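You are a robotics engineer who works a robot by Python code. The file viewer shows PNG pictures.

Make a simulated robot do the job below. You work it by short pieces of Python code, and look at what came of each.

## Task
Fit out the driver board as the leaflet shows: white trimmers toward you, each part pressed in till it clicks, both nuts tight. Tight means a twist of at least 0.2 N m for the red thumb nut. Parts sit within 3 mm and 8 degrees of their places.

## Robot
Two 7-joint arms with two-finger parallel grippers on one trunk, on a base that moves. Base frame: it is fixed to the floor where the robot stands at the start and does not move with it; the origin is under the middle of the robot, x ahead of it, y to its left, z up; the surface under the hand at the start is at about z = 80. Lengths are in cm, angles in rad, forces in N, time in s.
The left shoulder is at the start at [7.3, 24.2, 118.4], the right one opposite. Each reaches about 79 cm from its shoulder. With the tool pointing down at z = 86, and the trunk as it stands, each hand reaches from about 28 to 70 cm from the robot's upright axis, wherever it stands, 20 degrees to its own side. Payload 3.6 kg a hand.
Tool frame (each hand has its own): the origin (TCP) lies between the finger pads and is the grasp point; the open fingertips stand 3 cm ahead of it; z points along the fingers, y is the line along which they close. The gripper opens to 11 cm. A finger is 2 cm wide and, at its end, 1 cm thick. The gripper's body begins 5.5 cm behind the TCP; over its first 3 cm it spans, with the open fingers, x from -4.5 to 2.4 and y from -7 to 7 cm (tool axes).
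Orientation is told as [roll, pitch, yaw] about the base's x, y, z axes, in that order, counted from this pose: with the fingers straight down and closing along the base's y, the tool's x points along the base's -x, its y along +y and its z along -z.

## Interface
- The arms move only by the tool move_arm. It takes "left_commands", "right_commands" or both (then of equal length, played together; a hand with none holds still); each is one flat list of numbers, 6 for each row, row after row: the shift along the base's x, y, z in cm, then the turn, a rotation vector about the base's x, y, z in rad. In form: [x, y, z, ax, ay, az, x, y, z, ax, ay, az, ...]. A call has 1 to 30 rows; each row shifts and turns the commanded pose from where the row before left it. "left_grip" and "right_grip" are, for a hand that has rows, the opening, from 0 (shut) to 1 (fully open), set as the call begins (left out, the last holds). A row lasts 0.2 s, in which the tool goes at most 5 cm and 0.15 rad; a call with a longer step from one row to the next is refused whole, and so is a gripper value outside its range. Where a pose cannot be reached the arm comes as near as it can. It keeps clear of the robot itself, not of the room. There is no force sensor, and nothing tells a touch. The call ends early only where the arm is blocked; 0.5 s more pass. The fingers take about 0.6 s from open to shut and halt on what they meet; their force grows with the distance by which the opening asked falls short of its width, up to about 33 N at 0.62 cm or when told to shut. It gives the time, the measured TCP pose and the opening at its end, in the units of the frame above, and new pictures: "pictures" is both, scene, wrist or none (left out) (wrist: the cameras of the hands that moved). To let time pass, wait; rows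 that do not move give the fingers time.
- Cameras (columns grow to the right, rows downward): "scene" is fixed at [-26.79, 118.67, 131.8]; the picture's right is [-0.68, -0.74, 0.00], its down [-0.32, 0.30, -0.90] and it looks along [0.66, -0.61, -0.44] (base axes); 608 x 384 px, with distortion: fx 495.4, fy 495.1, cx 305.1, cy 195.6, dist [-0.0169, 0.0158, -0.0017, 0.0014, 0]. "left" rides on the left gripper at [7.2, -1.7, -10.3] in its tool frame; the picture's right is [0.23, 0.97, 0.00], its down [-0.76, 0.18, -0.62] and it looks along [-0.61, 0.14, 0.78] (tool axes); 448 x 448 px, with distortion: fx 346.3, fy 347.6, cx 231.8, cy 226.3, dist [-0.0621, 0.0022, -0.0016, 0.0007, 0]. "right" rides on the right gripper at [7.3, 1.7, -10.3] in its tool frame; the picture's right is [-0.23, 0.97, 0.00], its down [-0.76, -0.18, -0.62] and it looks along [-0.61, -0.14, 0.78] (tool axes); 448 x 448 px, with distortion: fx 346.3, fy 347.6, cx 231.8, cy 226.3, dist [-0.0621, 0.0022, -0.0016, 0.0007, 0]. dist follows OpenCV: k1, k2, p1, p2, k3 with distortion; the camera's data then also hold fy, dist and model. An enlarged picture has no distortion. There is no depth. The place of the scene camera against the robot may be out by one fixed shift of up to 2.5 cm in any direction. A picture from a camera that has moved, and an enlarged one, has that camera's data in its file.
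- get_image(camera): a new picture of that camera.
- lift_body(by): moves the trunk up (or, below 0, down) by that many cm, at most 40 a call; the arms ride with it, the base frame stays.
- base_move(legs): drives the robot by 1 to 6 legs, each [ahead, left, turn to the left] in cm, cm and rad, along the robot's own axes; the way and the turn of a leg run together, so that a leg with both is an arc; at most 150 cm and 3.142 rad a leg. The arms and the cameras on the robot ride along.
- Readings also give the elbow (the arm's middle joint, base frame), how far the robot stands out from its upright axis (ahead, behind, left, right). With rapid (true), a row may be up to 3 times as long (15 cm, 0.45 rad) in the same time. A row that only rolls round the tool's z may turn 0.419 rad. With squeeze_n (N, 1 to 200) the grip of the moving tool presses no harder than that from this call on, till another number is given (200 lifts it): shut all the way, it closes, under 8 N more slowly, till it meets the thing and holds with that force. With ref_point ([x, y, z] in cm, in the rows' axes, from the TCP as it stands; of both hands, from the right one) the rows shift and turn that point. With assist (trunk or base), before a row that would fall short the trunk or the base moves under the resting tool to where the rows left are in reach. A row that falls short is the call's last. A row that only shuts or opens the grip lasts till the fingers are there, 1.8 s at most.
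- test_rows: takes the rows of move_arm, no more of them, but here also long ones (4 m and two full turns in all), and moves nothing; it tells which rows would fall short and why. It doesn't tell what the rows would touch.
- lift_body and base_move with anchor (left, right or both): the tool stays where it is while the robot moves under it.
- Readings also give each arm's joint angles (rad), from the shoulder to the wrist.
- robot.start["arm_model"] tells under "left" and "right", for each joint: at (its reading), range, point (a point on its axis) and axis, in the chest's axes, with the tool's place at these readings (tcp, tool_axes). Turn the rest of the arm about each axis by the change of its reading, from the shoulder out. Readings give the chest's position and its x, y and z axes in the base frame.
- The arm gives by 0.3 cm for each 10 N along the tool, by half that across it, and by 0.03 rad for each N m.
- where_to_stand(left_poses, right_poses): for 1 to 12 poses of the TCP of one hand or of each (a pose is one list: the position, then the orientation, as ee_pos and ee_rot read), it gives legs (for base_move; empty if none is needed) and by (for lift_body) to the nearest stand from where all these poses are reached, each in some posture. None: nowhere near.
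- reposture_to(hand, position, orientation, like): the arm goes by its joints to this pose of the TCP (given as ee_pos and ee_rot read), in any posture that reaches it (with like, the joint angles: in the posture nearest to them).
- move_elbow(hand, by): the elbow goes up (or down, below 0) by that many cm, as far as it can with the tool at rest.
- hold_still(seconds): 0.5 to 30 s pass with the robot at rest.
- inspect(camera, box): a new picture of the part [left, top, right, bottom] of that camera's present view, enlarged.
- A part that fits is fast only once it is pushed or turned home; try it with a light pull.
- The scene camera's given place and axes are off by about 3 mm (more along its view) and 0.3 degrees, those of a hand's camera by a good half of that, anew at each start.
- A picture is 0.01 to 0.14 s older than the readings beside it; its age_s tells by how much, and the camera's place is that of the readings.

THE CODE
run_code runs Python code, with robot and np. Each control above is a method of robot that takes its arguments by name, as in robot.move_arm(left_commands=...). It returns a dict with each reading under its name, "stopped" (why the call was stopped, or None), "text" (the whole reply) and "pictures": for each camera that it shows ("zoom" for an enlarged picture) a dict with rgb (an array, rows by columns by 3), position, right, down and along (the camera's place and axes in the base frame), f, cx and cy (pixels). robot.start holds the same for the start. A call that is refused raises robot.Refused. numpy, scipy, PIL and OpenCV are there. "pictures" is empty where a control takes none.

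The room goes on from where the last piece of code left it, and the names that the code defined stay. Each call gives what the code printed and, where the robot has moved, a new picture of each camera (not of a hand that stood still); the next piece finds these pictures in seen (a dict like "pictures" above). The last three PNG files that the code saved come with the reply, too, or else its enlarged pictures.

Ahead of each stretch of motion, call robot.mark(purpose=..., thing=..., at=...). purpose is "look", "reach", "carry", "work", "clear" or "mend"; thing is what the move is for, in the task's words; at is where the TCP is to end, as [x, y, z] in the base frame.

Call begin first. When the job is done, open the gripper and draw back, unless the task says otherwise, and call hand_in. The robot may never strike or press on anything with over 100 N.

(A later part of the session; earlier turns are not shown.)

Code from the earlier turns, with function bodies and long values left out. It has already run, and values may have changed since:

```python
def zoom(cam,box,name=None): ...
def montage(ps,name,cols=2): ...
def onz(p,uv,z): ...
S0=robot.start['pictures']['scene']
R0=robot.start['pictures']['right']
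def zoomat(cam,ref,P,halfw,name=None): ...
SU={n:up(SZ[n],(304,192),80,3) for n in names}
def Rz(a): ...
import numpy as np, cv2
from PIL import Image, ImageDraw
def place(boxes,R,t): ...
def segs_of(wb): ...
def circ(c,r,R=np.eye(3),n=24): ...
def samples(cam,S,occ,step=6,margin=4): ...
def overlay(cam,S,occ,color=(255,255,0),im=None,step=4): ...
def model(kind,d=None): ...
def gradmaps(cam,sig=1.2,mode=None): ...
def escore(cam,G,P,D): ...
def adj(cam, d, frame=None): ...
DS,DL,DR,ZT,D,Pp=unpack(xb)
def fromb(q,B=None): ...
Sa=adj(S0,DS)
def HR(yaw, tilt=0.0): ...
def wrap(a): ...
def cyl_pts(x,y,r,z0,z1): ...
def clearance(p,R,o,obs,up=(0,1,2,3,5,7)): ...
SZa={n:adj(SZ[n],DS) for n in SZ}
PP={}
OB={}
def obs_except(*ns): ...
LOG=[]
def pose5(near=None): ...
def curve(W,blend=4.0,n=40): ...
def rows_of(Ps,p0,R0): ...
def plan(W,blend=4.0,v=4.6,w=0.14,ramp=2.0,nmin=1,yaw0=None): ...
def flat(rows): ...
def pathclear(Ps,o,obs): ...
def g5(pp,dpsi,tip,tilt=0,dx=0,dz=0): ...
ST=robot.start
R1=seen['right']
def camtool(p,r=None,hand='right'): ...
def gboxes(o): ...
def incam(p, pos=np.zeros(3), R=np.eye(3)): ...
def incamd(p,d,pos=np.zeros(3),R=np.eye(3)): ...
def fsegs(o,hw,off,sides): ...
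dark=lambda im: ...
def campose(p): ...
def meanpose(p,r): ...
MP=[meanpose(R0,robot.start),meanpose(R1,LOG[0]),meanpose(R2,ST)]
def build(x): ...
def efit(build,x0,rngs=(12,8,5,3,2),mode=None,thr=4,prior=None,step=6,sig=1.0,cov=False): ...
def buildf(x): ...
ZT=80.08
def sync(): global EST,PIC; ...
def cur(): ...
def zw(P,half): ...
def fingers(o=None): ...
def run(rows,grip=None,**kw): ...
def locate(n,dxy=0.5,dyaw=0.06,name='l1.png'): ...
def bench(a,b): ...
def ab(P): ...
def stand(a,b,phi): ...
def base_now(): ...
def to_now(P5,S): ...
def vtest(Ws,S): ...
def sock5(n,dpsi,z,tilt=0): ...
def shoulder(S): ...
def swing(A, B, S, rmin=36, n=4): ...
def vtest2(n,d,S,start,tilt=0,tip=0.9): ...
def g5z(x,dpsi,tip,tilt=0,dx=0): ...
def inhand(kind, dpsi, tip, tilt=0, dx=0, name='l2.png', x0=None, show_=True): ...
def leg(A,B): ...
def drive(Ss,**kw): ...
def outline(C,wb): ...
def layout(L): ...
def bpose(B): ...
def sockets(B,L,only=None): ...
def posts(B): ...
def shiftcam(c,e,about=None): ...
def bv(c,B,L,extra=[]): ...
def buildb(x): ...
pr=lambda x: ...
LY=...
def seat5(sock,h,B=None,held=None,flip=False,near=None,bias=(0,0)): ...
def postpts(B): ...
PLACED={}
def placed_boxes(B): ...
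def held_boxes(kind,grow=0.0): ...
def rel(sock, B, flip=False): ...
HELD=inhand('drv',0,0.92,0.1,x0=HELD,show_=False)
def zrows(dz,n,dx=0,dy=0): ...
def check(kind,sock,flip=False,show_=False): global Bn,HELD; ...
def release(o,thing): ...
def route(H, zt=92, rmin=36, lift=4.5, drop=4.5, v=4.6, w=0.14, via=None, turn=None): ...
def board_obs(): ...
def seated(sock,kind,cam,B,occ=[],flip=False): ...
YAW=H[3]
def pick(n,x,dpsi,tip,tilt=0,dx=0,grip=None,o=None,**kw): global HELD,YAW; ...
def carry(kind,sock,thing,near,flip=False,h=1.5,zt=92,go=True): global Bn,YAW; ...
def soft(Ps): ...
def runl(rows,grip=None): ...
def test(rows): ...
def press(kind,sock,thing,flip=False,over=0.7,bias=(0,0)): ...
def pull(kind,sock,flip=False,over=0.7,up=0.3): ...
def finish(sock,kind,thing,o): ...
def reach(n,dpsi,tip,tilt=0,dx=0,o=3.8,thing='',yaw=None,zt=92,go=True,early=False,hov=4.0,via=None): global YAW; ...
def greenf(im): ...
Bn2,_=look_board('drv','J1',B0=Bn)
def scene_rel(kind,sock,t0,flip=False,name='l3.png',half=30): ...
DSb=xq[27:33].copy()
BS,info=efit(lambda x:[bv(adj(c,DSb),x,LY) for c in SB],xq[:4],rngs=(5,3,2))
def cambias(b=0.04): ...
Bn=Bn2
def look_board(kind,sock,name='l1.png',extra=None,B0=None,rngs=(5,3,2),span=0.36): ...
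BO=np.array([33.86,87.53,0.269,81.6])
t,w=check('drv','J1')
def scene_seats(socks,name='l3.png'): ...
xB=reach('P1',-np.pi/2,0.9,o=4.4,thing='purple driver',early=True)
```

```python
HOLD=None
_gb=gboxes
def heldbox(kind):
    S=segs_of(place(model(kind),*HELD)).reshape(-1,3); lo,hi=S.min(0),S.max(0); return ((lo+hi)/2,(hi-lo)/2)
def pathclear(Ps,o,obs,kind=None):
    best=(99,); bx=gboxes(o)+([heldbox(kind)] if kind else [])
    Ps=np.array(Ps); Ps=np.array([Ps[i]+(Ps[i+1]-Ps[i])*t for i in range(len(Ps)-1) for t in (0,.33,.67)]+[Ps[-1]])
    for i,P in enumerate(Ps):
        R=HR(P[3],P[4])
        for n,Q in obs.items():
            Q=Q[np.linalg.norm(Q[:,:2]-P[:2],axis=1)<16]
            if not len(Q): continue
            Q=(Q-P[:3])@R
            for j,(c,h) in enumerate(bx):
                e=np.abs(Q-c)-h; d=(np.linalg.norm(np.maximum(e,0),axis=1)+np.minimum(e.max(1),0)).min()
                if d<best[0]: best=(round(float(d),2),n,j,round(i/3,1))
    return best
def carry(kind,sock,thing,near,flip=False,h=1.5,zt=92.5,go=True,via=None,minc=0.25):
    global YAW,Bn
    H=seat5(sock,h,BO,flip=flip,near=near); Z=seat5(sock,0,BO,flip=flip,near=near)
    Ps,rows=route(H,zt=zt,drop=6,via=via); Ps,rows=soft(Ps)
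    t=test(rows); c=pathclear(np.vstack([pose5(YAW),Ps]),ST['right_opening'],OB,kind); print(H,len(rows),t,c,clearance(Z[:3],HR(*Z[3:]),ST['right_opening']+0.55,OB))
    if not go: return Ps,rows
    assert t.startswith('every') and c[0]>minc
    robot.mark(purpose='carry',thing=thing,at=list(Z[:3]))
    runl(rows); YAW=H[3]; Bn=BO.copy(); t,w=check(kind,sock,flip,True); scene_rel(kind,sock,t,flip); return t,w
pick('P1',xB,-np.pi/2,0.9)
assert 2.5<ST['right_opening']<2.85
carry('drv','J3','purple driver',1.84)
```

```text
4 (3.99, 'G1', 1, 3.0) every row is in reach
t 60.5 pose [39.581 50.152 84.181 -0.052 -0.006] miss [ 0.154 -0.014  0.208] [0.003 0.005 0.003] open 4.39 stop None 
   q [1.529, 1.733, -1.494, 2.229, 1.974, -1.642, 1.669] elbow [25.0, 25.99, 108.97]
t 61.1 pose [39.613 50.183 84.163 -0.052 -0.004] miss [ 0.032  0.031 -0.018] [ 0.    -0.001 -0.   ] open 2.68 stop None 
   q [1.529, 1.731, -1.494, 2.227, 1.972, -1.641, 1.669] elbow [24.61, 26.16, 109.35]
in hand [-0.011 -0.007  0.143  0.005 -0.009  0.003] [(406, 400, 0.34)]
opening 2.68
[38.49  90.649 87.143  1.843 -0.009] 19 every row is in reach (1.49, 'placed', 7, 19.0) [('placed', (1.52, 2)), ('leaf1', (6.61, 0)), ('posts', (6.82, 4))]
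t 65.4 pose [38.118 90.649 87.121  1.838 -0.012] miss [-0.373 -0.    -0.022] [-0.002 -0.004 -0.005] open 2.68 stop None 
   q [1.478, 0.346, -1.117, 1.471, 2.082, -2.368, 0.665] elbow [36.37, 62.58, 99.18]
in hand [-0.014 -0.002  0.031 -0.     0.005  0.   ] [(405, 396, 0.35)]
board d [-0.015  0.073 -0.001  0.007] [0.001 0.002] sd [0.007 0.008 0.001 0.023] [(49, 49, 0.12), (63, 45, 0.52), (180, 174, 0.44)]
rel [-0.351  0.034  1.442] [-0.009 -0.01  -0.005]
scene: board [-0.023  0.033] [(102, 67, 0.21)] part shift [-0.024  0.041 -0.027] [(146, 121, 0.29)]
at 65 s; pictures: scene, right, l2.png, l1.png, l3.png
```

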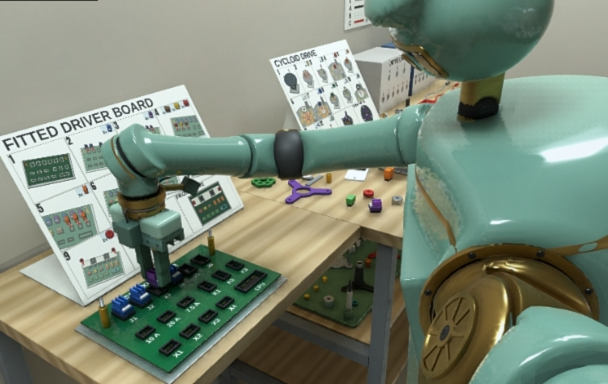

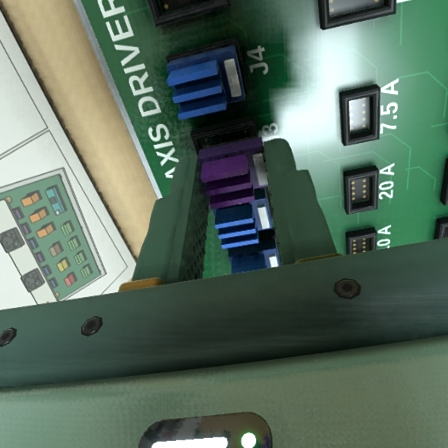

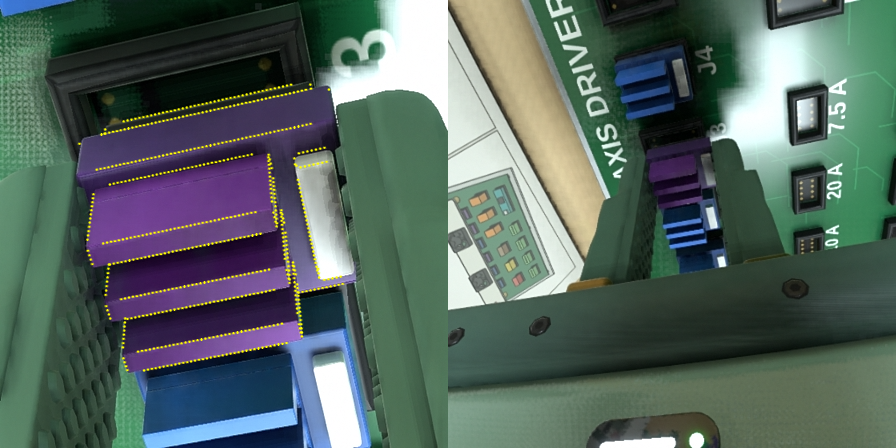

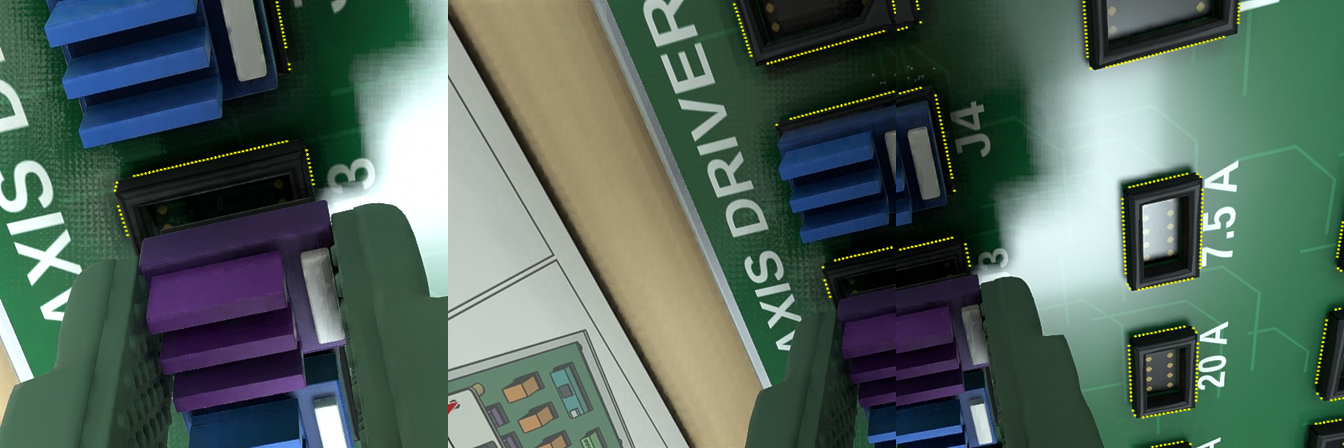

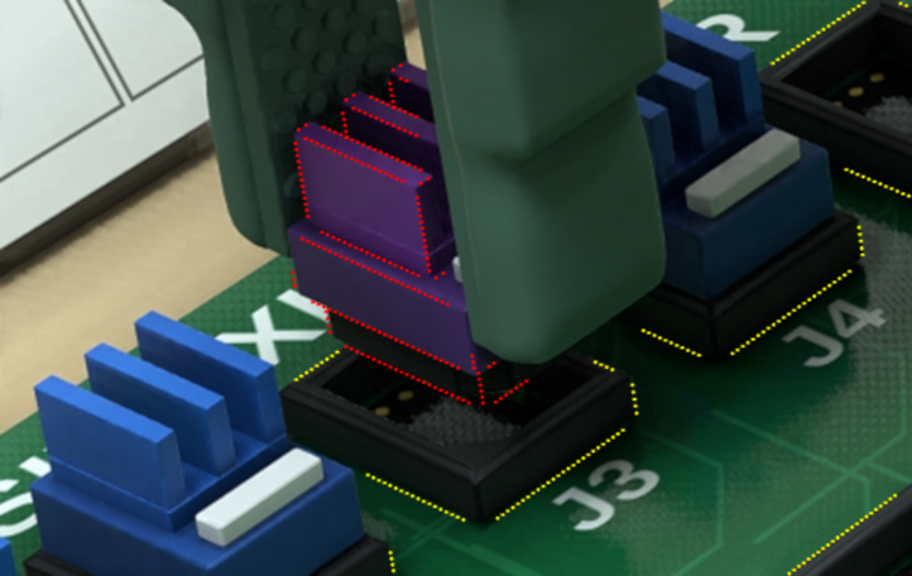

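```python
def lower(kind,sock,flip=False,h=0.82):
    T=seat5(sock,h,Bn,flip=flip,near=YAW,bias=cambias()); a=pose5(YAW); d=T-a; z=np.array([0,0,1.,0,0]); lat=d*(1-z)
    run(rows_of(np.array([a+0.7*lat+0.35*d*z,a+lat+0.8*d*z,T]),*cur())); return check(kind,sock,flip)
def press(kind,sock,thing,flip=False,over=0.7):
    a=pose5(YAW); h0=rel(sock,Bn,flip)[0][2]; hs=min(0.85,h0-0.08); T=seat5(sock,hs,Bn,flip=flip,near=YAW,bias=cambias()); print('correction',T-a)
    robot.mark(purpose='work',thing=thing,at=[T[0],T[1],T[2]-hs])
    d=T-a; z=np.array([0,0,1.,0,0]); lat=d*(1-z)
    Ps=[a+0.7*lat+0.35*d*z,a+lat+0.75*d*z,T] if h0>1.05 else [T]
    n=int(np.ceil((hs+over)/0.33)); Ps+=[T-z*(hs+over)*(i+1)/n for i in range(n)]
    run(rows_of(np.array(Ps),*cur())); return check(kind,sock,flip)
def insert(kind,sock,thing,o,flip=False,over=0.7,hmax=0.15):
    t,w=rel(sock,Bn,flip)
    if np.hypot(*(t[:2]-cambias()))>0.2: t,w=lower(kind,sock,flip)
    t,w=press(kind,sock,thing,flip,over)
    if t[2]>hmax: print('NOT HOME'); scene_rel(kind,sock,t,flip); return False
    t2,w=pull(kind,sock,flip,over,0.32)
    if t2[2]>hmax or t2[2]>t[2]+0.07: print('CAME UP'); scene_rel(kind,sock,t2,flip); return False
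    finish(sock,kind,thing,o); return True
insert('drv','J3','purple driver',3.4)
```

```text
t 66.3 pose [38.509 90.681 86.502  1.841 -0.001] miss [0.011 0.042 0.004] [ 0.001  0.005 -0.002] open 2.68 stop None 
   q [1.443, 0.337, -1.07, 1.452, 2.056, -2.384, 0.641] elbow [35.91, 62.7, 98.16]
in hand [-0.005  0.     0.008 -0.     0.     0.001] [(405, 400, 0.36)]
board d [-0.076  0.074  0.002 -0.028] [0.001 0.   ] sd [0.01  0.008 0.001 0.024] [(45, 40, 0.19), (55, 45, 0.53), (170, 155, 0.31)]
rel [ 0.067 -0.018  0.845] [ 0.002 -0.    -0.005]
correction [-0.078 -0.035 -0.08   0.005 -0.002]
t 67.7 pose [38.471 90.635 85.666  1.849  0.002] miss [ 0.04  -0.012  0.709] [0.005 0.    0.003] open 2.68 stop None 
   q [1.419, 0.332, -1.061, 1.447, 2.014, -2.368, 0.607] elbow [36.11, 63.02, 97.71]
in hand [-0.067 -0.008  0.055  0.002 -0.013 -0.003] [(402, 379, 0.37)]
board d [-0.058  0.05   0.    -0.072] [ 0.001 -0.   ] sd [0.009 0.008 0.001 0.022] [(45, 45, 0.23), (58, 50, 0.47), (172, 156, 0.31)]
rel [ 0.035  0.06  -0.002] [ 0.018 -0.007  0.008]
t 68.6 pose [38.508 90.672 85.771  1.849 -0.002] miss [ 0.037  0.038 -0.916] [-0.006  0.003 -0.   ] open 2.68 stop None 
   q [1.428, 0.337, -1.072, 1.456, 2.03, -2.37, 0.62] elbow [36.24, 62.81, 97.84]
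in hand [-0.004 -0.001  0.007 -0.     0.    -0.   ] [(401, 371, 0.36)]
board d [-0.042  0.073 -0.     0.018] [0.001 0.   ] sd [0.009 0.008 0.001 0.021] [(46, 46, 0.14), (58, 49, 0.58), (172, 154, 0.26)]
rel [0.039 0.055 0.006] [ 0.013 -0.003  0.009]
t 69.1 pose [38.593 90.708 85.98   1.848 -0.002] miss [0.085 0.036 0.209] [ 0.001 -0.    -0.001] open 3.36 stop None 
   q [1.433, 0.335, -1.072, 1.45, 2.035, -2.372, 0.618] elbow [35.81, 62.63, 97.92]
board d [-0.001  0.074 -0.001 -0.065] [0.001 0.   ] sd [0.009 0.008 0.001 0.022] [(51, 50, 0.11), (55, 45, 0.55), (174, 158, 0.26)]
seated J3 [-0.    -0.01   0.075  0.005  0.007  0.007] [(468, 465, 0.44)] hand [0.091 0.081 0.298]
at 69 s; pictures: scene, right, l1.png
```

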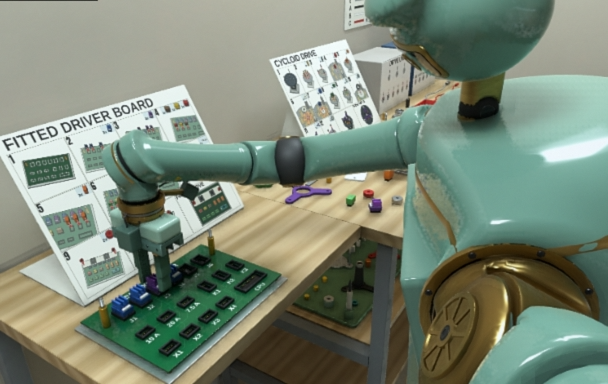

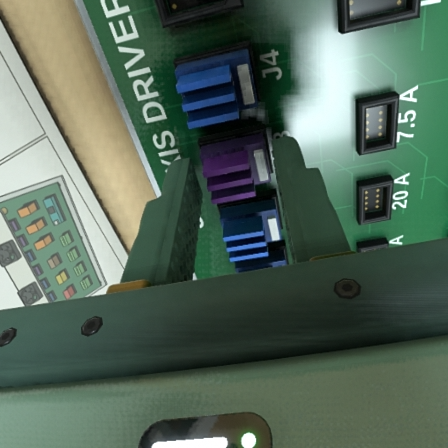

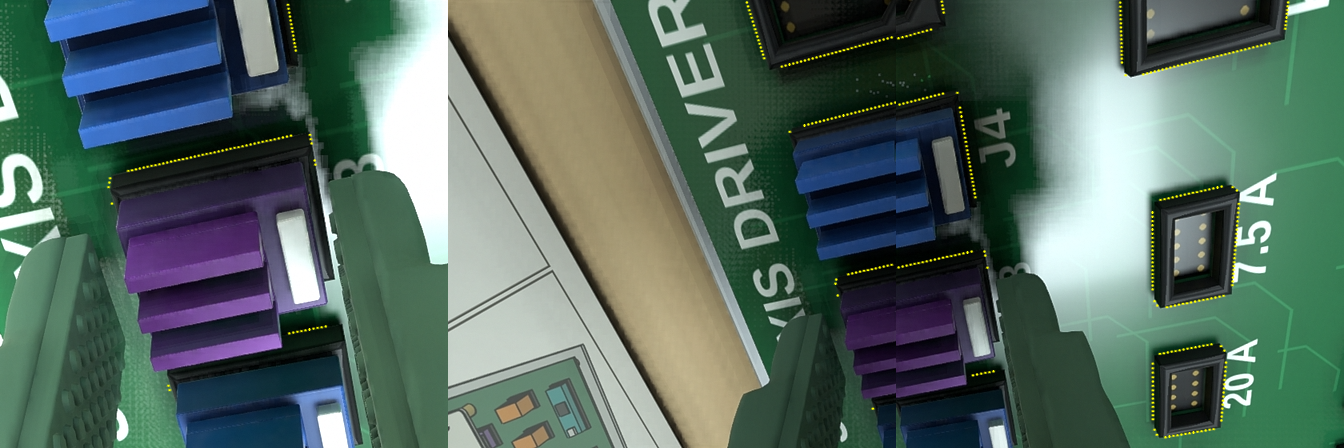

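```python
BO=np.array([33.83,87.58,0.269,81.58])
xB=reach('P2',-np.pi/2,0.88,o=4.4,thing='purple driver',early=True)
scene_seats(['J3'])
```

```text
[34.462 39.565 83.96  -0.702  0.   ] 23 every row is in reach path (2.26, 'posts', 0, 4.7) grasp [('G1', (2.11, 2)), ('O1', (12.87, 4)), ('disc', (13.91, 4))]
t 74.2 pose [34.406 39.564 87.845 -0.699 -0.   ] miss [-0.056 -0.    -0.115] [-0.005  0.005  0.003] open 4.37 stop None 
   q [1.681, 2.162, -1.545, 2.328, 2.105, -1.754, 2.025] elbow [12.13, 21.54, 110.61]
P2 found [34.519 39.439  0.869 80.07 ] shift [ 0.057 -0.125 -0.   ] free z 79.995 [(487, 486, 0.5)]
J3 [0.019 0.021 0.055] [-0.004  0.003  0.004] [(279, 259, 0.31)]
at 74 s; pictures: scene, right, l1.png, l3.png
```

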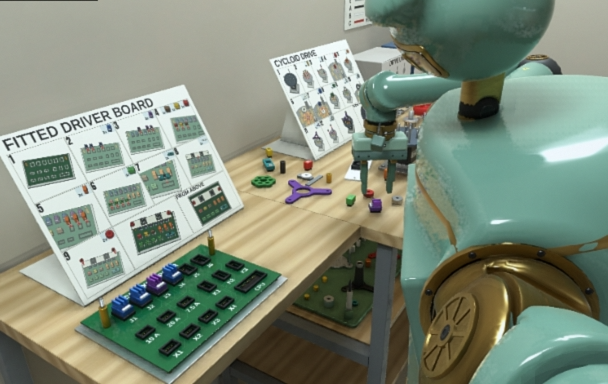

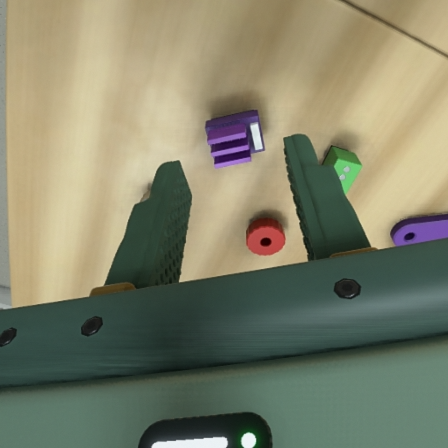

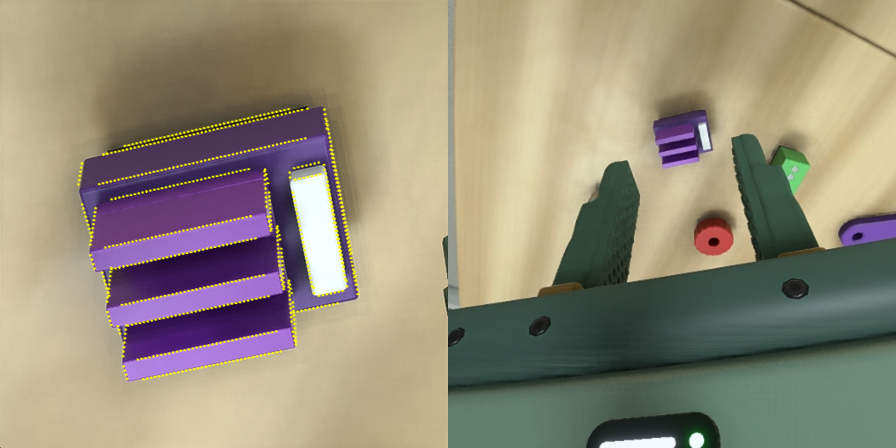

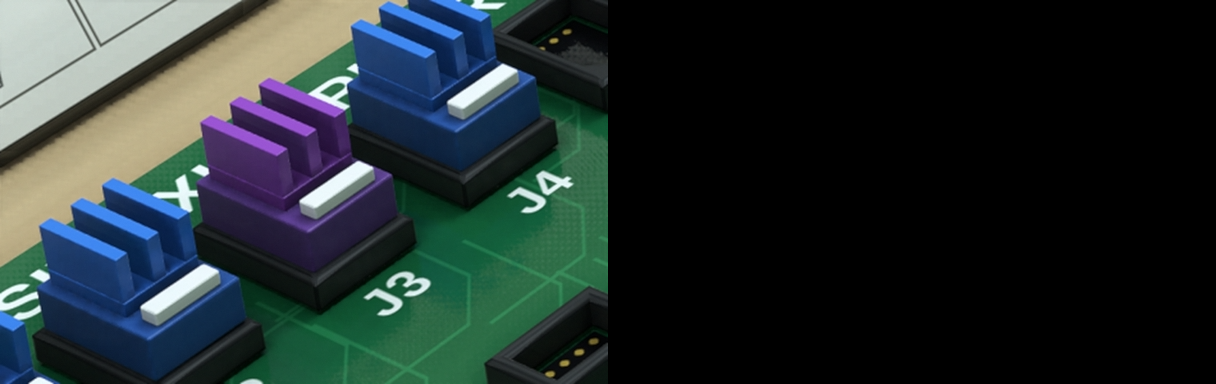

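```python
NUTV=[zw([40.5,35,81],36)]
pick('P2',xB,-np.pi/2,0.86)
assert 2.5<ST['right_opening']<2.85
carry('drv','J5','purple driver',1.84)
```

```text
4 (2.11, 'G1', 2, 3.0) every row is in reach
t 75.5 pose [34.697 39.438 83.943 -0.706  0.002] miss [ 0.179 -0.002  0.013] [-0.002 -0.001 -0.004] open 4.37 stop None 
   q [1.712, 2.147, -1.702, 2.306, 1.95, -1.627, 1.979] elbow [12.59, 21.55, 109.21]
t 76.0 pose [34.733 39.449 83.973 -0.708  0.003] miss [0.035 0.011 0.03 ] [-0.001  0.    -0.002] open 2.71 stop None 
   q [1.71, 2.145, -1.7, 2.306, 1.95, -1.627, 1.981] elbow [12.59, 21.55, 109.21]
in hand [ 0.057 -0.004  0.084  0.002  0.     0.013] [(411, 406, 0.35)]
opening 2.71
[40.315 83.979 87.024  1.852  0.   ] 24 every row is in reach (1.42, 'placed', 7, 24.0) [('placed', (1.39, 0)), ('posts', (5.36, 3)), ('leaf1', (6.43, 0))]
t 81.3 pose [40.16  83.955 87.096  1.854  0.002] miss [-0.156 -0.024  0.072] [0.    0.003 0.002] open 2.71 stop None 
   q [1.45, 0.572, -1.112, 1.663, 2.133, -2.323, 0.599] elbow [37.86, 56.1, 99.29]
in hand [-0.005  0.004  0.02  -0.003  0.005 -0.   ] [(410, 390, 0.33)]
board d [-0.024  0.007 -0.001 -0.031] [ 0.001 -0.   ] sd [0.008 0.007 0.001 0.019] [(95, 95, 0.39), (57, 55, 0.33), (220, 204, 0.49)]
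rel [-0.147  0.02   1.587] [-0.005  0.004  0.003]
scene: board [0.004 0.015] [(107, 82, 0.33)] part shift [ 0.007  0.046 -0.051] [(155, 124, 0.34)]
at 81 s; pictures: scene, right, l2.png, l1.png, l3.png
```

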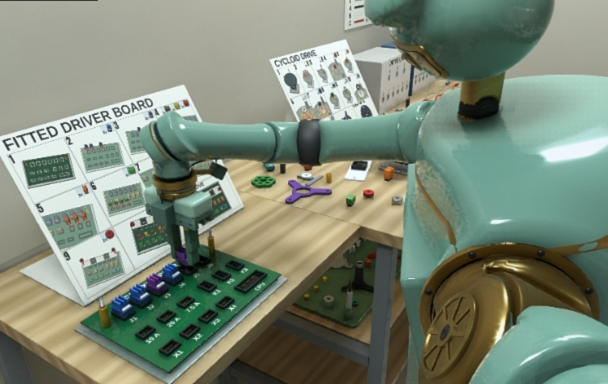

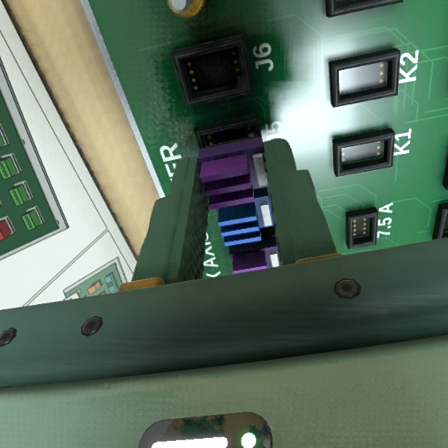

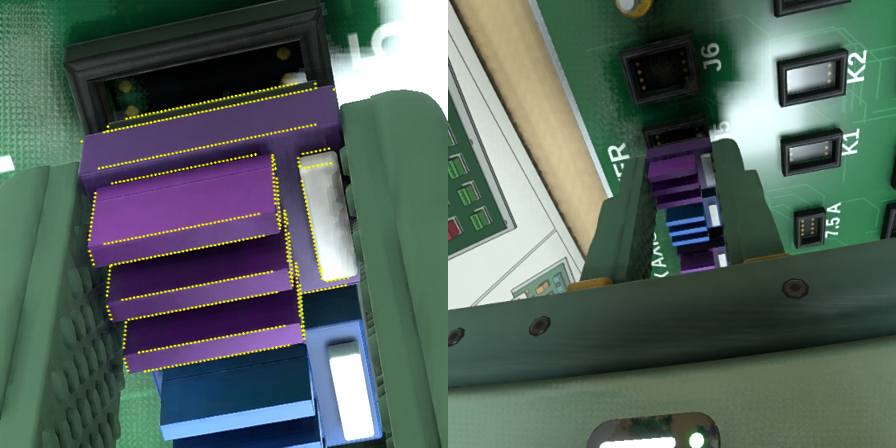

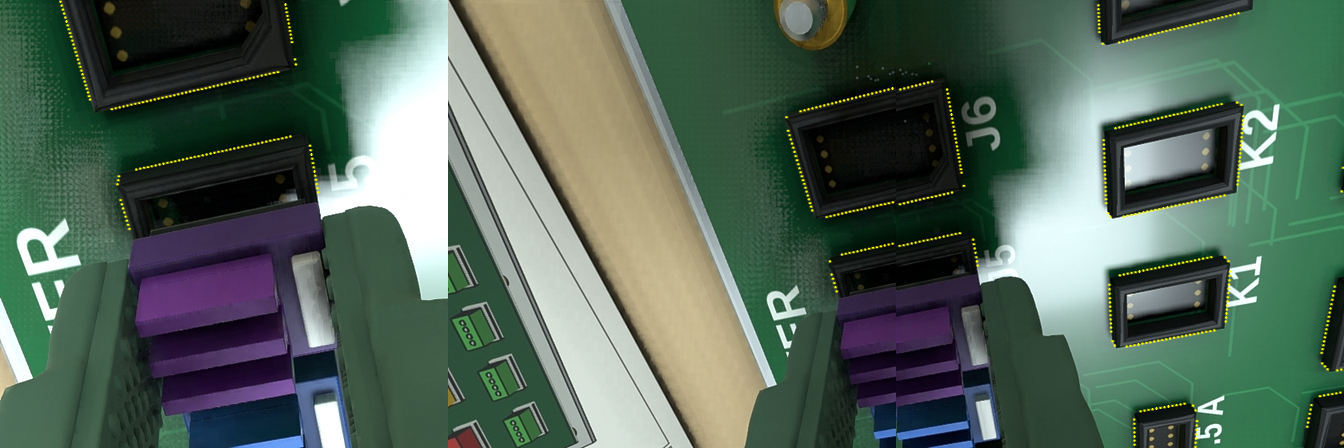

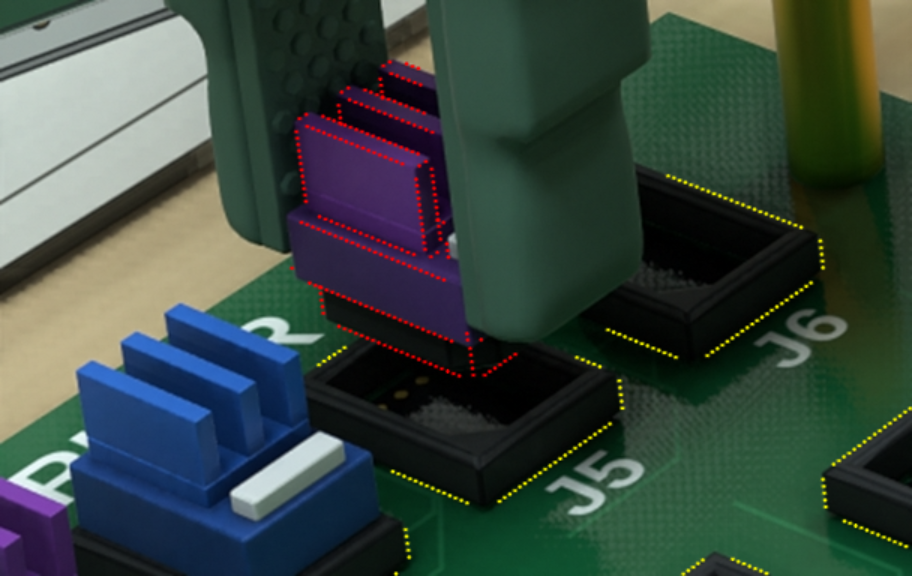

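```python
ok=insert('drv','J5','purple driver',3.4); print(ok)
# loose neighbours, from the start pictures
Rb0=incam(R0,*MP[0]); Rb1=incam(R1,*MP[1])
for nm,(p,uv,z) in {'silver1':(Rb0,(134,130),81.3),'silver2':(Rb0,(164,209),81.3),'brass1':(Rb0,(158,153),82.4),'black':(Rb0,(162,177),83.5),'N2':(Rb0,(32,213),81.3),'brass2':(Rb0,(6,187),82.4),'brass3':(Rb0,(274,197),82.4)}.items():
    print(nm,onz(p,uv,z))
c=SZa['P3']; u=SU['P3']; ua=adj(u,DS)
print('brass behind',onz(ua,(300,548-480),82.45),'brass front',onz(ua,(423,850-480),82.45),'nut',onz(ua,(45,835-480),81.35))
```

```text
correction [ 0.152 -0.041 -0.737 -0.003  0.005]
t 83.2 pose [40.278 83.94  85.633  1.854  0.004] miss [-0.034  0.026  0.824] [-0.002 -0.003  0.003] open 2.71 stop None 
   q [1.393, 0.56, -1.072, 1.655, 2.075, -2.323, 0.576] elbow [37.89, 55.71, 98.01]
in hand [ 0.002  0.001 -0.009 -0.    -0.002 -0.001] [(410, 401, 0.35)]
board d [-0.037  0.022  0.001  0.01 ] [0.002 0.001] sd [0.009 0.007 0.001 0.018] [(92, 92, 0.34), (54, 54, 0.26), (207, 201, 0.52)]
rel [-0.019 -0.046  0.102] [-0.001 -0.002  0.002]
t 83.9 pose [40.314 83.957 85.649  1.856  0.002] miss [ 0.036  0.017 -1.004] [-0.002  0.001  0.002] open 2.71 stop None 
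   q [1.4, 0.564, -1.079, 1.66, 2.082, -2.323, 0.581] elbow [37.87, 55.66, 98.14]
in hand [ 0.003 -0.001 -0.003  0.001  0.001  0.   ] [(411, 402, 0.32)]
board d [-0.011  0.021  0.003  0.012] [0.002 0.   ] sd [0.009 0.007 0.001 0.018] [(92, 92, 0.3), (54, 53, 0.24), (207, 199, 0.48)]
rel [-0.019 -0.052  0.115] [-0.004 -0.     0.002]
t 84.5 pose [40.289 83.892 85.772  1.855  0.002] miss [-0.026 -0.065  0.123] [ 0.    -0.    -0.001] open 3.39 stop None 
   q [1.401, 0.565, -1.079, 1.663, 2.086, -2.323, 0.583] elbow [37.74, 55.65, 98.03]
board d [ 0.051  0.023  0.    -0.024] [ 0.001 -0.001] sd [0.007 0.008 0.001 0.017] [(130, 130, 0.29), (55, 55, 0.91), (226, 214, 0.39)]
seated J5 [-0.043 -0.02   0.06  -0.001  0.     0.002] [(473, 471, 0.46)] hand [-0.106 -0.079  0.263]
True
silver1 [ 42.891 -13.608  81.3  ]
silver2 [ 56.259 -14.153  81.3  ]
brass1 [ 46.405 -11.259  82.4  ]
black [ 49.544 -11.643  83.5  ]
N2 [ 52.013 -35.538  81.3  ]
brass2 [ 46.14  -35.739  82.4  ]
brass3 [57.245  3.147 82.4  ]
brass behind [ 55.65  -49.277  82.45 ] brass front [ 46.296 -35.865  82.45 ] nut [ 52.18  -35.787  81.35 ]
at 85 s; pictures: scene, right, l1.png
```

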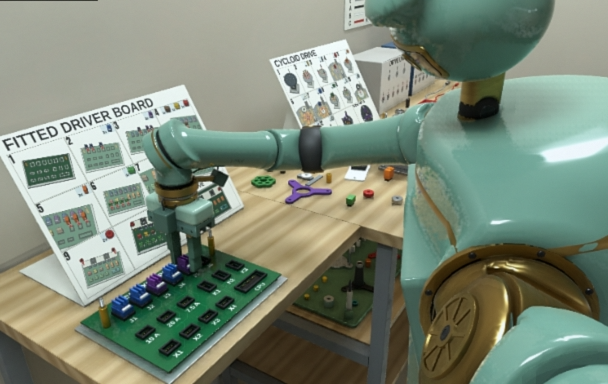

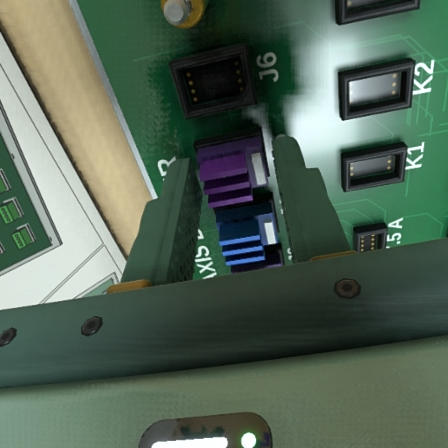

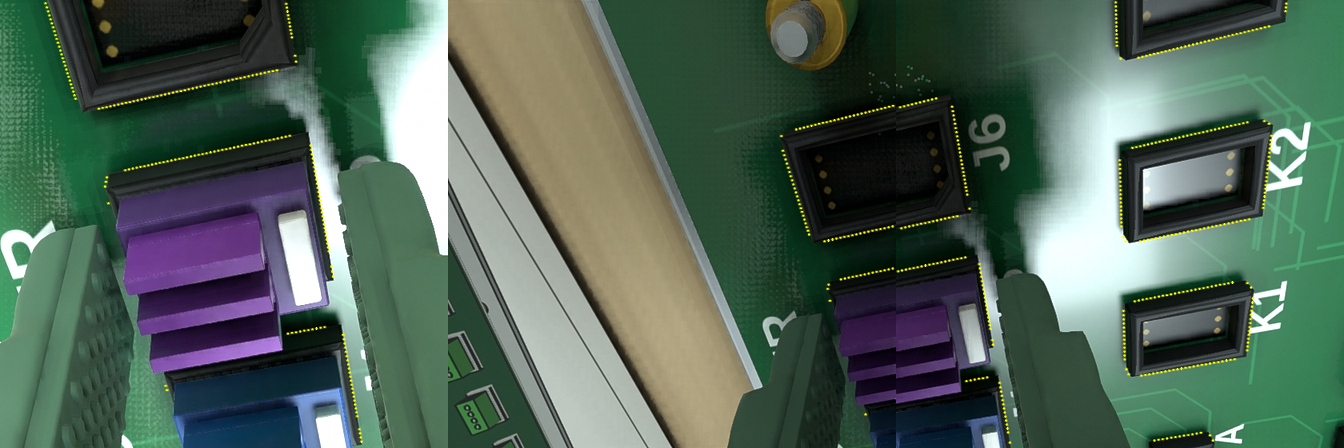

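```python
for nm,(x,y,r_,h_) in {'silver0':(33.5,32.3,1.35,1.35),'silver1':(42.9,-13.65,1.35,1.35),'silver2':(56.3,-14.2,1.35,1.35),'brass0':(52.6,36,.65,2.45),'brass1':(46.4,-11.3,.65,2.45),'brass2':(46.25,-35.8,.65,2.45),'brass3':(57.25,3.15,.65,2.45),'brass4':(55.65,-49.3,.65,2.45),'black1':(49.55,-11.7,.7,3.6),'black0':(65.4,40.6,.7,3.6),'N1':(40.6,34.9,1.35,1.35),'N2':(52.15,-35.75,1.35,1.35)}.items():
    OB[nm]=cyl_pts(x,y,r_,80,80+h_)
def ride(P5,A,B):
    q=Rz(-A[2])@[P5[0]-A[0],P5[1]-A[1],0]; w=Rz(B[2])@q
    return np.array([w[0]+B[0],w[1]+B[1],P5[2],P5[3]-A[2]+B[2],P5[4]])
def ridepath(P5,A,B,n=30): return np.array([ride(P5,A,A+(B-A)*t) for t in np.linspace(0,1,n)])
def far_plan(n,dpsi,tip,S,tilt=0,dx=0,o=4.4,yaw=None,z=95,off=(0,0)):
    G=g5(PP[n],dpsi,tip,tilt,dx); G[2]+=ZT-80
    if yaw is not None: G[3]=yaw+wrap(G[3]-yaw)
    Q=G.copy(); Q[2]=z; Q[:2]+=bench(*off); pre=to_now(Q,S); B=base_now()
    a=pose5(YAW); A=a.copy(); A[2]=92.5
    mid=swing(A,pre,B,38,n=3)
    Ps,rows=plan([A]+mid+[pre],blend=[3.5]+[8]*3,yaw0=YAW)
    g=to_now(G,S); t=test(np.vstack([rows,rows_of([g],pre[:3],HR(*pre[3:]))]))
    print('G',G,'r',np.linalg.norm(G[:2]-shoulder(S)).round(1),'pre ab',ab(pre),len(rows),t,'arm',pathclear(Ps[1:],o,OB),'ride',pathclear(ridepath(pre,B,S),o,OB),'grasp',clearance(G[:3],HR(*G[3:]),o,obs_except(n)))
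    return G,pre,rows,t
SP3=stand(1,12,20)
G,pre,rows,t=far_plan('P3',-np.pi/2,0.86,SP3,off=(-2,0))
```

```text
G [ 52.455 -43.583  83.94   -0.158   0.   ] r 52.6 pre ab [39.517  0.125] 20 every row is in reach arm (1.46, 'pins', 1, 14.3) ride (2.75, 'disc', 2, 1.7) grasp [('brass4', (2.88, 1)), ('N2', (3.17, 2)), ('brass2', (6.38, 3))]
at 85 s; pictures: scene
```

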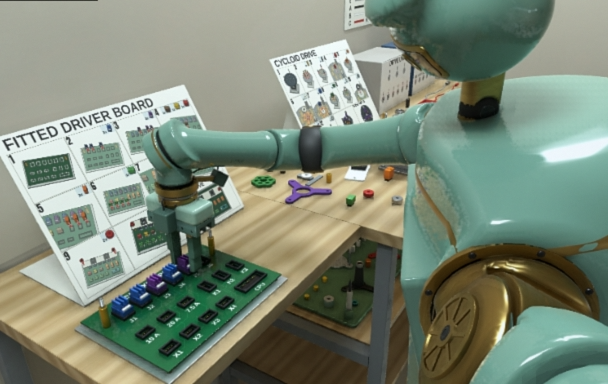

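```python
Sb=adj(S0,DSb)
im=S0['rgb'].copy()
for z,r_,col in ((0,27,(255,255,0)),(15,27,(255,0,0)),(25,27,(0,0,255)),(25,22,(255,0,255))):
    im=overlay(Sb,circ(np.array([0.19,-0.21,z]),r_,n=48),[],col,im,step=3)
Image.fromarray(cv2.resize(im[200:384,340:608],None,fx=4,fy=4,interpolation=cv2.INTER_CUBIC)).save('l1.png')
print([ (l['t'],l['stands out']) for l in LOG if 'stands out' in l][::3])
print('leg foot',ab(onz(Sb,(486,250),0)),'shelf',[ab(onz(Sb,(389,345),z)) for z in (30,40,50)])
```

```text
[(1.8, [41.5, 27.0, 60.3, 32.6]), (6.4, [47.9, 27.0, 60.4, 33.0]), (14.0, [46.4, 32.1, 60.4, 36.7]), (20.1, [66.6, 32.1, 60.4, 43.2]), (22.3, [66.6, 32.1, 60.4, 43.2]), (30.3, [41.6, 32.1, 60.4, 71.0]), (37.5, [62.7, 32.1, 60.4, 37.2]), (43.6, [41.6, 32.1, 60.4, 64.8]), (51.7, [66.1, 32.1, 60.4, 32.9]), (55.2, [66.1, 32.1, 60.4, 33.2]), (61.1, [41.6, 32.1, 60.4, 61.8]), (67.7, [63.8, 32.1, 60.4, 39.5]), (74.2, [41.7, 32.1, 60.4, 58.3]), (81.3, [61.2, 32.1, 60.4, 46.4]), (84.5, [61.3, 32.1, 60.4, 46.3])]
leg foot [  39.561 -103.592] shelf [array([42.302, 14.861]), array([38.579, 25.243]), array([34.856, 35.626])]
at 85 s; pictures: l1.png
```

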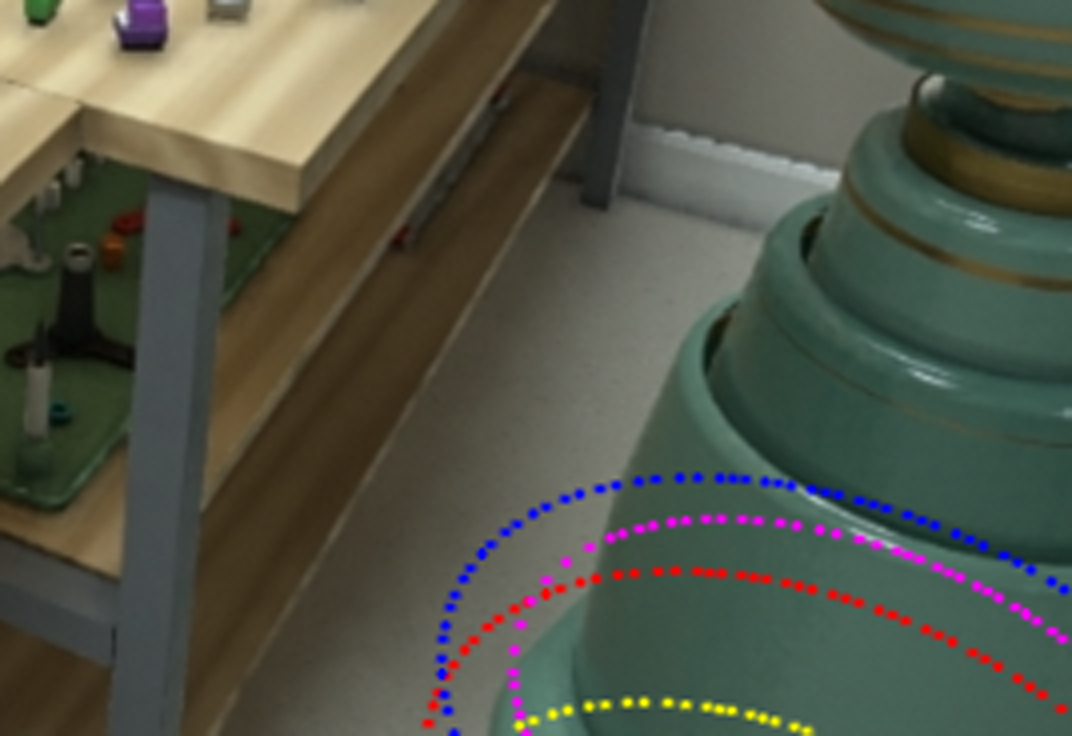

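```python
def far_go(n,G,pre,rows,S,o,thing,early=True):
    global YAW
    robot.mark(purpose='reach',thing=thing,at=list(G[:3]))
    runl(rows,grip=o if early else None); YAW=pre[3]
    h0=base_now()[2]; r=drive([S]); YAW+=base_now()[2]-h0
    assert r['stopped'] is None
    H=G+[0,0,4,0,0]; a=pose5(YAW); B=H.copy(); B[2]=max(H[2]+2.5,a[2]-4)
    Ps,rw=plan([B,H],blend=3,v=3.5,yaw0=YAW); Ps,rw=soft(Ps); t=test(rw); c=pathclear(Ps,o,OB); print(len(rw),t,c); assert t.startswith('every') and c[0]>0.5
    run(rw,grip=o); YAW=H[3]
    return locate(n,dxy=0.7)
SP3=stand(2,12,20)
G,pre,rows,t=far_plan('P3',-np.pi/2,0.86,SP3,off=(-2.5,0),z=97); assert t.startswith('every')
xB=far_go('P3',G,pre,rows,SP3,4.4,'purple driver')
scene_seats(['J5'])
```

```text
G [ 52.455 -43.583  83.94   -0.158   0.   ] r 52.3 pre ab [38.017  0.119] 20 every row is in reach arm (2.86, 'pins', 0, 14.3) ride (4.82, 'disc', 2, 0.3) grasp [('brass4', (2.88, 1)), ('N2', (3.17, 2)), ('brass2', (6.38, 3))]
t 89.1 pose [36.63  10.1   97.033 -0.154 -0.001] miss [-0.018 -0.008  0.033] [ 0.004  0.    -0.001] open 4.41 stop None 
   q [1.548, 2.241, -1.326, 1.276, 2.402, -2.018, 0.506] elbow [10.42, 21.76, 113.4]
t 93.6 legs [[-20.226, -52.04, -0.004]] base [-0.45  10.83   0.619] ab [ 2.413 10.567] phi 20.2 stop None pose [ 51.056 -45.282  96.923  -0.155  -0.002] out [41.6, 31.5, 60.3, 80.9]
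6 every row is in reach (2.4, 'P3', 0, 5.0)
t 95.2 pose [ 52.44  -43.569  87.981  -0.156  -0.001] miss [-0.015  0.014  0.041] [0.002 0.001 0.002] open 4.41 stop None 
   q [1.723, 2.203, -1.606, 1.353, 2.206, -1.77, 0.464] elbow [25.18, -34.21, 109.75]
P3 found [ 52.587 -43.777   1.403  80.081] shift [ 0.133 -0.194 -0.01 ] free z 80.084 [(494, 483, 0.55)]
J5 [-0.004 -0.004  0.015] [-0.003 -0.002  0.006] [(249, 237, 0.21)]
at 95 s; pictures: scene, right, left, l1.png, l3.png
```

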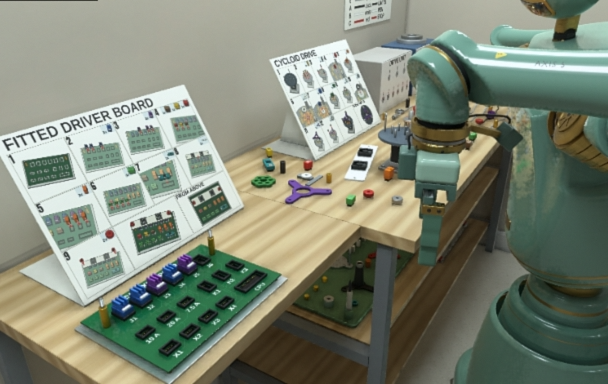

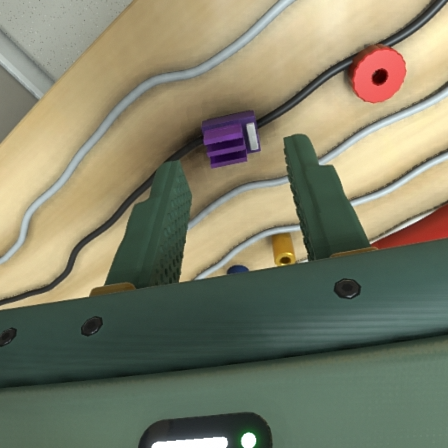

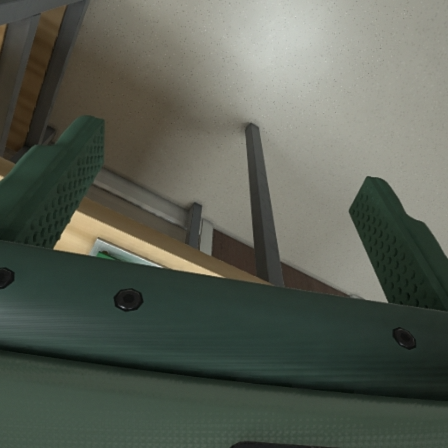

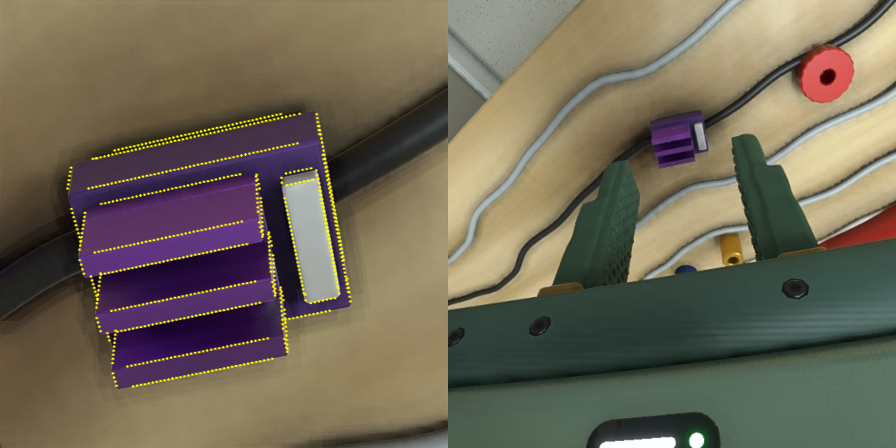

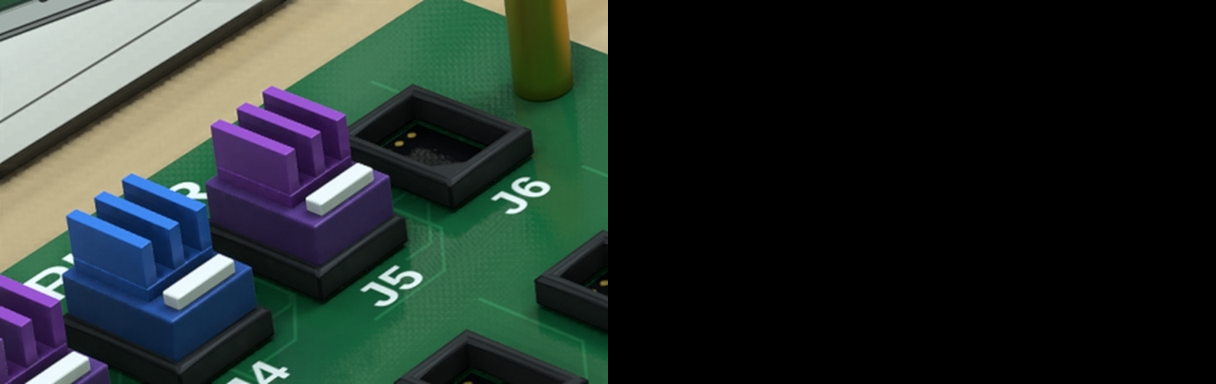

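```python
NUTV.append(zw([52.15,-35.75,81],40))
pick('P3',xB,-np.pi/2,0.88)
assert 2.5<ST['right_opening']<2.85
def vt(Ws,S,y0=None):
    # test a virtual path at stand S, from the present pose, round the shoulder
    a=ride(pose5(YAW),base_now(),S); a[2]=97; W=[a]
    for w in Ws: W+=swing(W[-1],w,S,38,n=2)+[w]
    out=[pose5(YAW)]+[to_now(w,S) for w in W]
    t=test(rows_of(np.array(out[1:]),*cur())); return 'ok' if t.startswith('every') else t[t.find('short:')+7:][:170]+' of %d'%len(W)
SB_=stand(9,58.5,25)
j6=sock5('J6',np.pi/2,93)
print(vt([j6,sock5('J6',np.pi/2,85)],SB_))
for n,d,tl in (('FY',0,0.2),('FY',0,0.1),('FY',0,0),('FR',-np.pi,0),('FR',0,0),('FR',-np.pi/2,0),('CPU',-np.pi,0),('G3',-np.pi,0),('O1',0,0.1),('G2',-np.pi,0),('G2',0,0)):
    w=g5(PP[n],d,1.1,tl); h_=w.copy(); h_[2]=95; print(n,round(w[3],2),tl,np.linalg.norm(w[:2]-shoulder(SB_)).round(1),vt([j6,h_,w],SB_),clearance(w[:3],HR(*w[3:]),3.2,obs_except(n))[:2])
```

```text
5 (2.72, 'brass4', 1, 4.0) every row is in reach
t 96.5 pose [ 52.536 -43.751  83.844  -0.174   0.003] miss [-0.052  0.026 -0.116] [-0.005 -0.002 -0.006] open 4.41 stop None 
   q [1.784, 2.185, -1.742, 1.332, 2.133, -1.642, 0.422] elbow [25.81, -33.92, 108.47]
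t 97.1 pose [ 52.546 -43.744  83.836  -0.174   0.003] miss [ 0.011  0.007 -0.009] [-0.001  0.    -0.   ] open 2.67 stop None 
   q [1.784, 2.185, -1.742, 1.332, 2.133, -1.641, 0.422] elbow [25.81, -33.92, 108.47]
in hand [-0.051 -0.004  0.027 -0.     0.007 -0.004] [(406, 399, 0.38)]
opening 2.67
ok
FY -0.35 0.2 60.0 ok [('leaf2', (-1.47, 4)), ('wall', (1.47, 4))]
FY -0.35 0.1 60.3 ok [('leaf2', (-1.85, 5)), ('wall', (0.81, 4))]
FY -0.35 0 60.5 ok [('leaf2', (-2.46, 5)), ('wall', (0.07, 4))]
FR -1.51 0 46.8 ok [('leaf2', (0.6, 4)), ('black0', (4.12, 3))]
FR 1.63 0 46.8 ok [('leaf2', (2.17, 4)), ('black0', (4.12, 1))]
FR 0.06 0 46.8 ok [('leaf2', (2.77, 4)), ('black0', (3.04, 3))]
CPU -0.46 0 53.5 ok [('leaf2', (2.22, 4)), ('black0', (2.28, 1))]
G3 -0.07 0 54.1 ok [('pins', (0.27, 5)), ('disc', (0.35, 4))]
O1 1.82 0.1 35.6 ok [('pins', (-0.5, 5)), ('disc', (0.07, 4))]
G2 -1.47 0 41.2 ok [('disc', (0.35, 4)), ('pins', (0.7, 4))]
G2 1.67 0 41.2 ok [('disc', (0.35, 4)), ('pins', (0.65, 4))]
at 97 s; pictures: scene, right, l2.png
```

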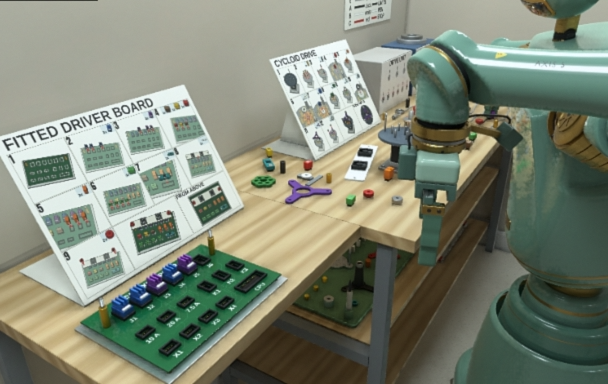

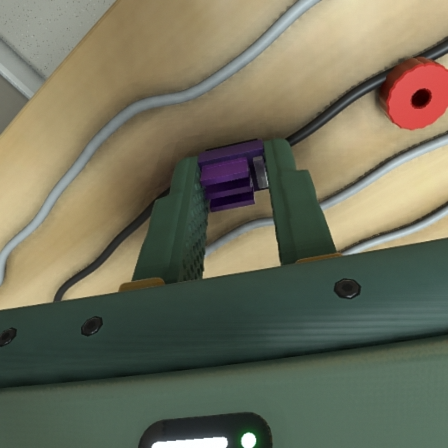

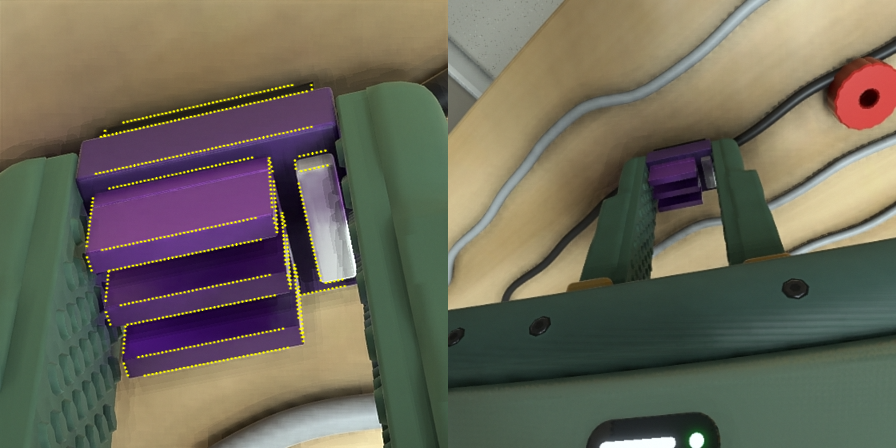

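```python
ZLH=adj(zoom('scene',[370,95,550,209]),DSb); ST_LH=ST
def far_back(kind,sock,thing,S,near,flip=False,z=97.5,off=(-2.5,0),dyaw=0,side=None):
    global YAW
    Z=seat5(sock,0,BO,flip=flip,near=near); robot.mark(purpose='carry',thing=thing,at=list(Z[:3]))
    a=pose5(YAW); A=a.copy(); A[2]+=6.5; U=a.copy(); U[2]=z; U[:2]+=bench(*off); U[3]+=dyaw
    Ps,rows=plan([A,U],blend=3,v=4,yaw0=YAW); o=ST['right_opening']; t=test(rows)
    c1=pathclear(np.vstack([a,Ps]),o,OB,kind); c2=pathclear(ridepath(U,base_now(),S),o,OB,kind); print(len(rows),t,c1,c2)
    assert t.startswith('every') and c1[0]>0.1 and c2[0]>1.5
    run(rows); YAW=U[3]; h0=base_now()[2]; r=drive([S]); YAW+=base_now()[2]-h0; assert r['stopped'] is None
def route(H,zt=92,rmin=36,lift=4.5,drop=4.5,v=4.6,w=0.14,via=None):
    a=pose5(YAW); B=H.copy(); B[2]=max(zt,H[2]+drop)
    if a[2]>zt+2: A=a.copy(); pre=[]; bl=[]
    else: A=a.copy(); A[2]=max(zt,a[2]+lift); pre=[A]; bl=[3.5]
    mid=swing(A,B,base_now(),rmin,n=3) if via is None else via
    return plan(pre+mid+[B,H],blend=bl+[8]*len(mid)+[4],v=v,w=w,yaw0=YAW)
far_back('drv','J6','purple driver',SB_,1.84,off=(-4.5,0))
carry('drv','J6','purple driver',1.84,go=False);
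```

```text
6 every row is in reach (3.11, 'brass4', 1, 0.0) (0.55, 'pins', 2, 29.0)
Traceback (most recent call last):
  File "code64", line 17, in <module>
    far_back('drv','J6','purple driver',SB_,1.84,off=(-4.5,0))
    ~~~~~~~~^^^^^^^^^^^^^^^^^^^^^^^^^^^^^^^^^^^^^^^^^^^^^^^^^^
  File "code64", line 9, in far_back
    assert t.startswith('every') and c1[0]>0.1 and c2[0]>1.5
           ^^^^^^^^^^^^^^^^^^^^^^^^^^^^^^^^^^^^^^^^^^^^^^^^^
AssertionError
at 97 s; pictures: scene, 469_zoom.png
```

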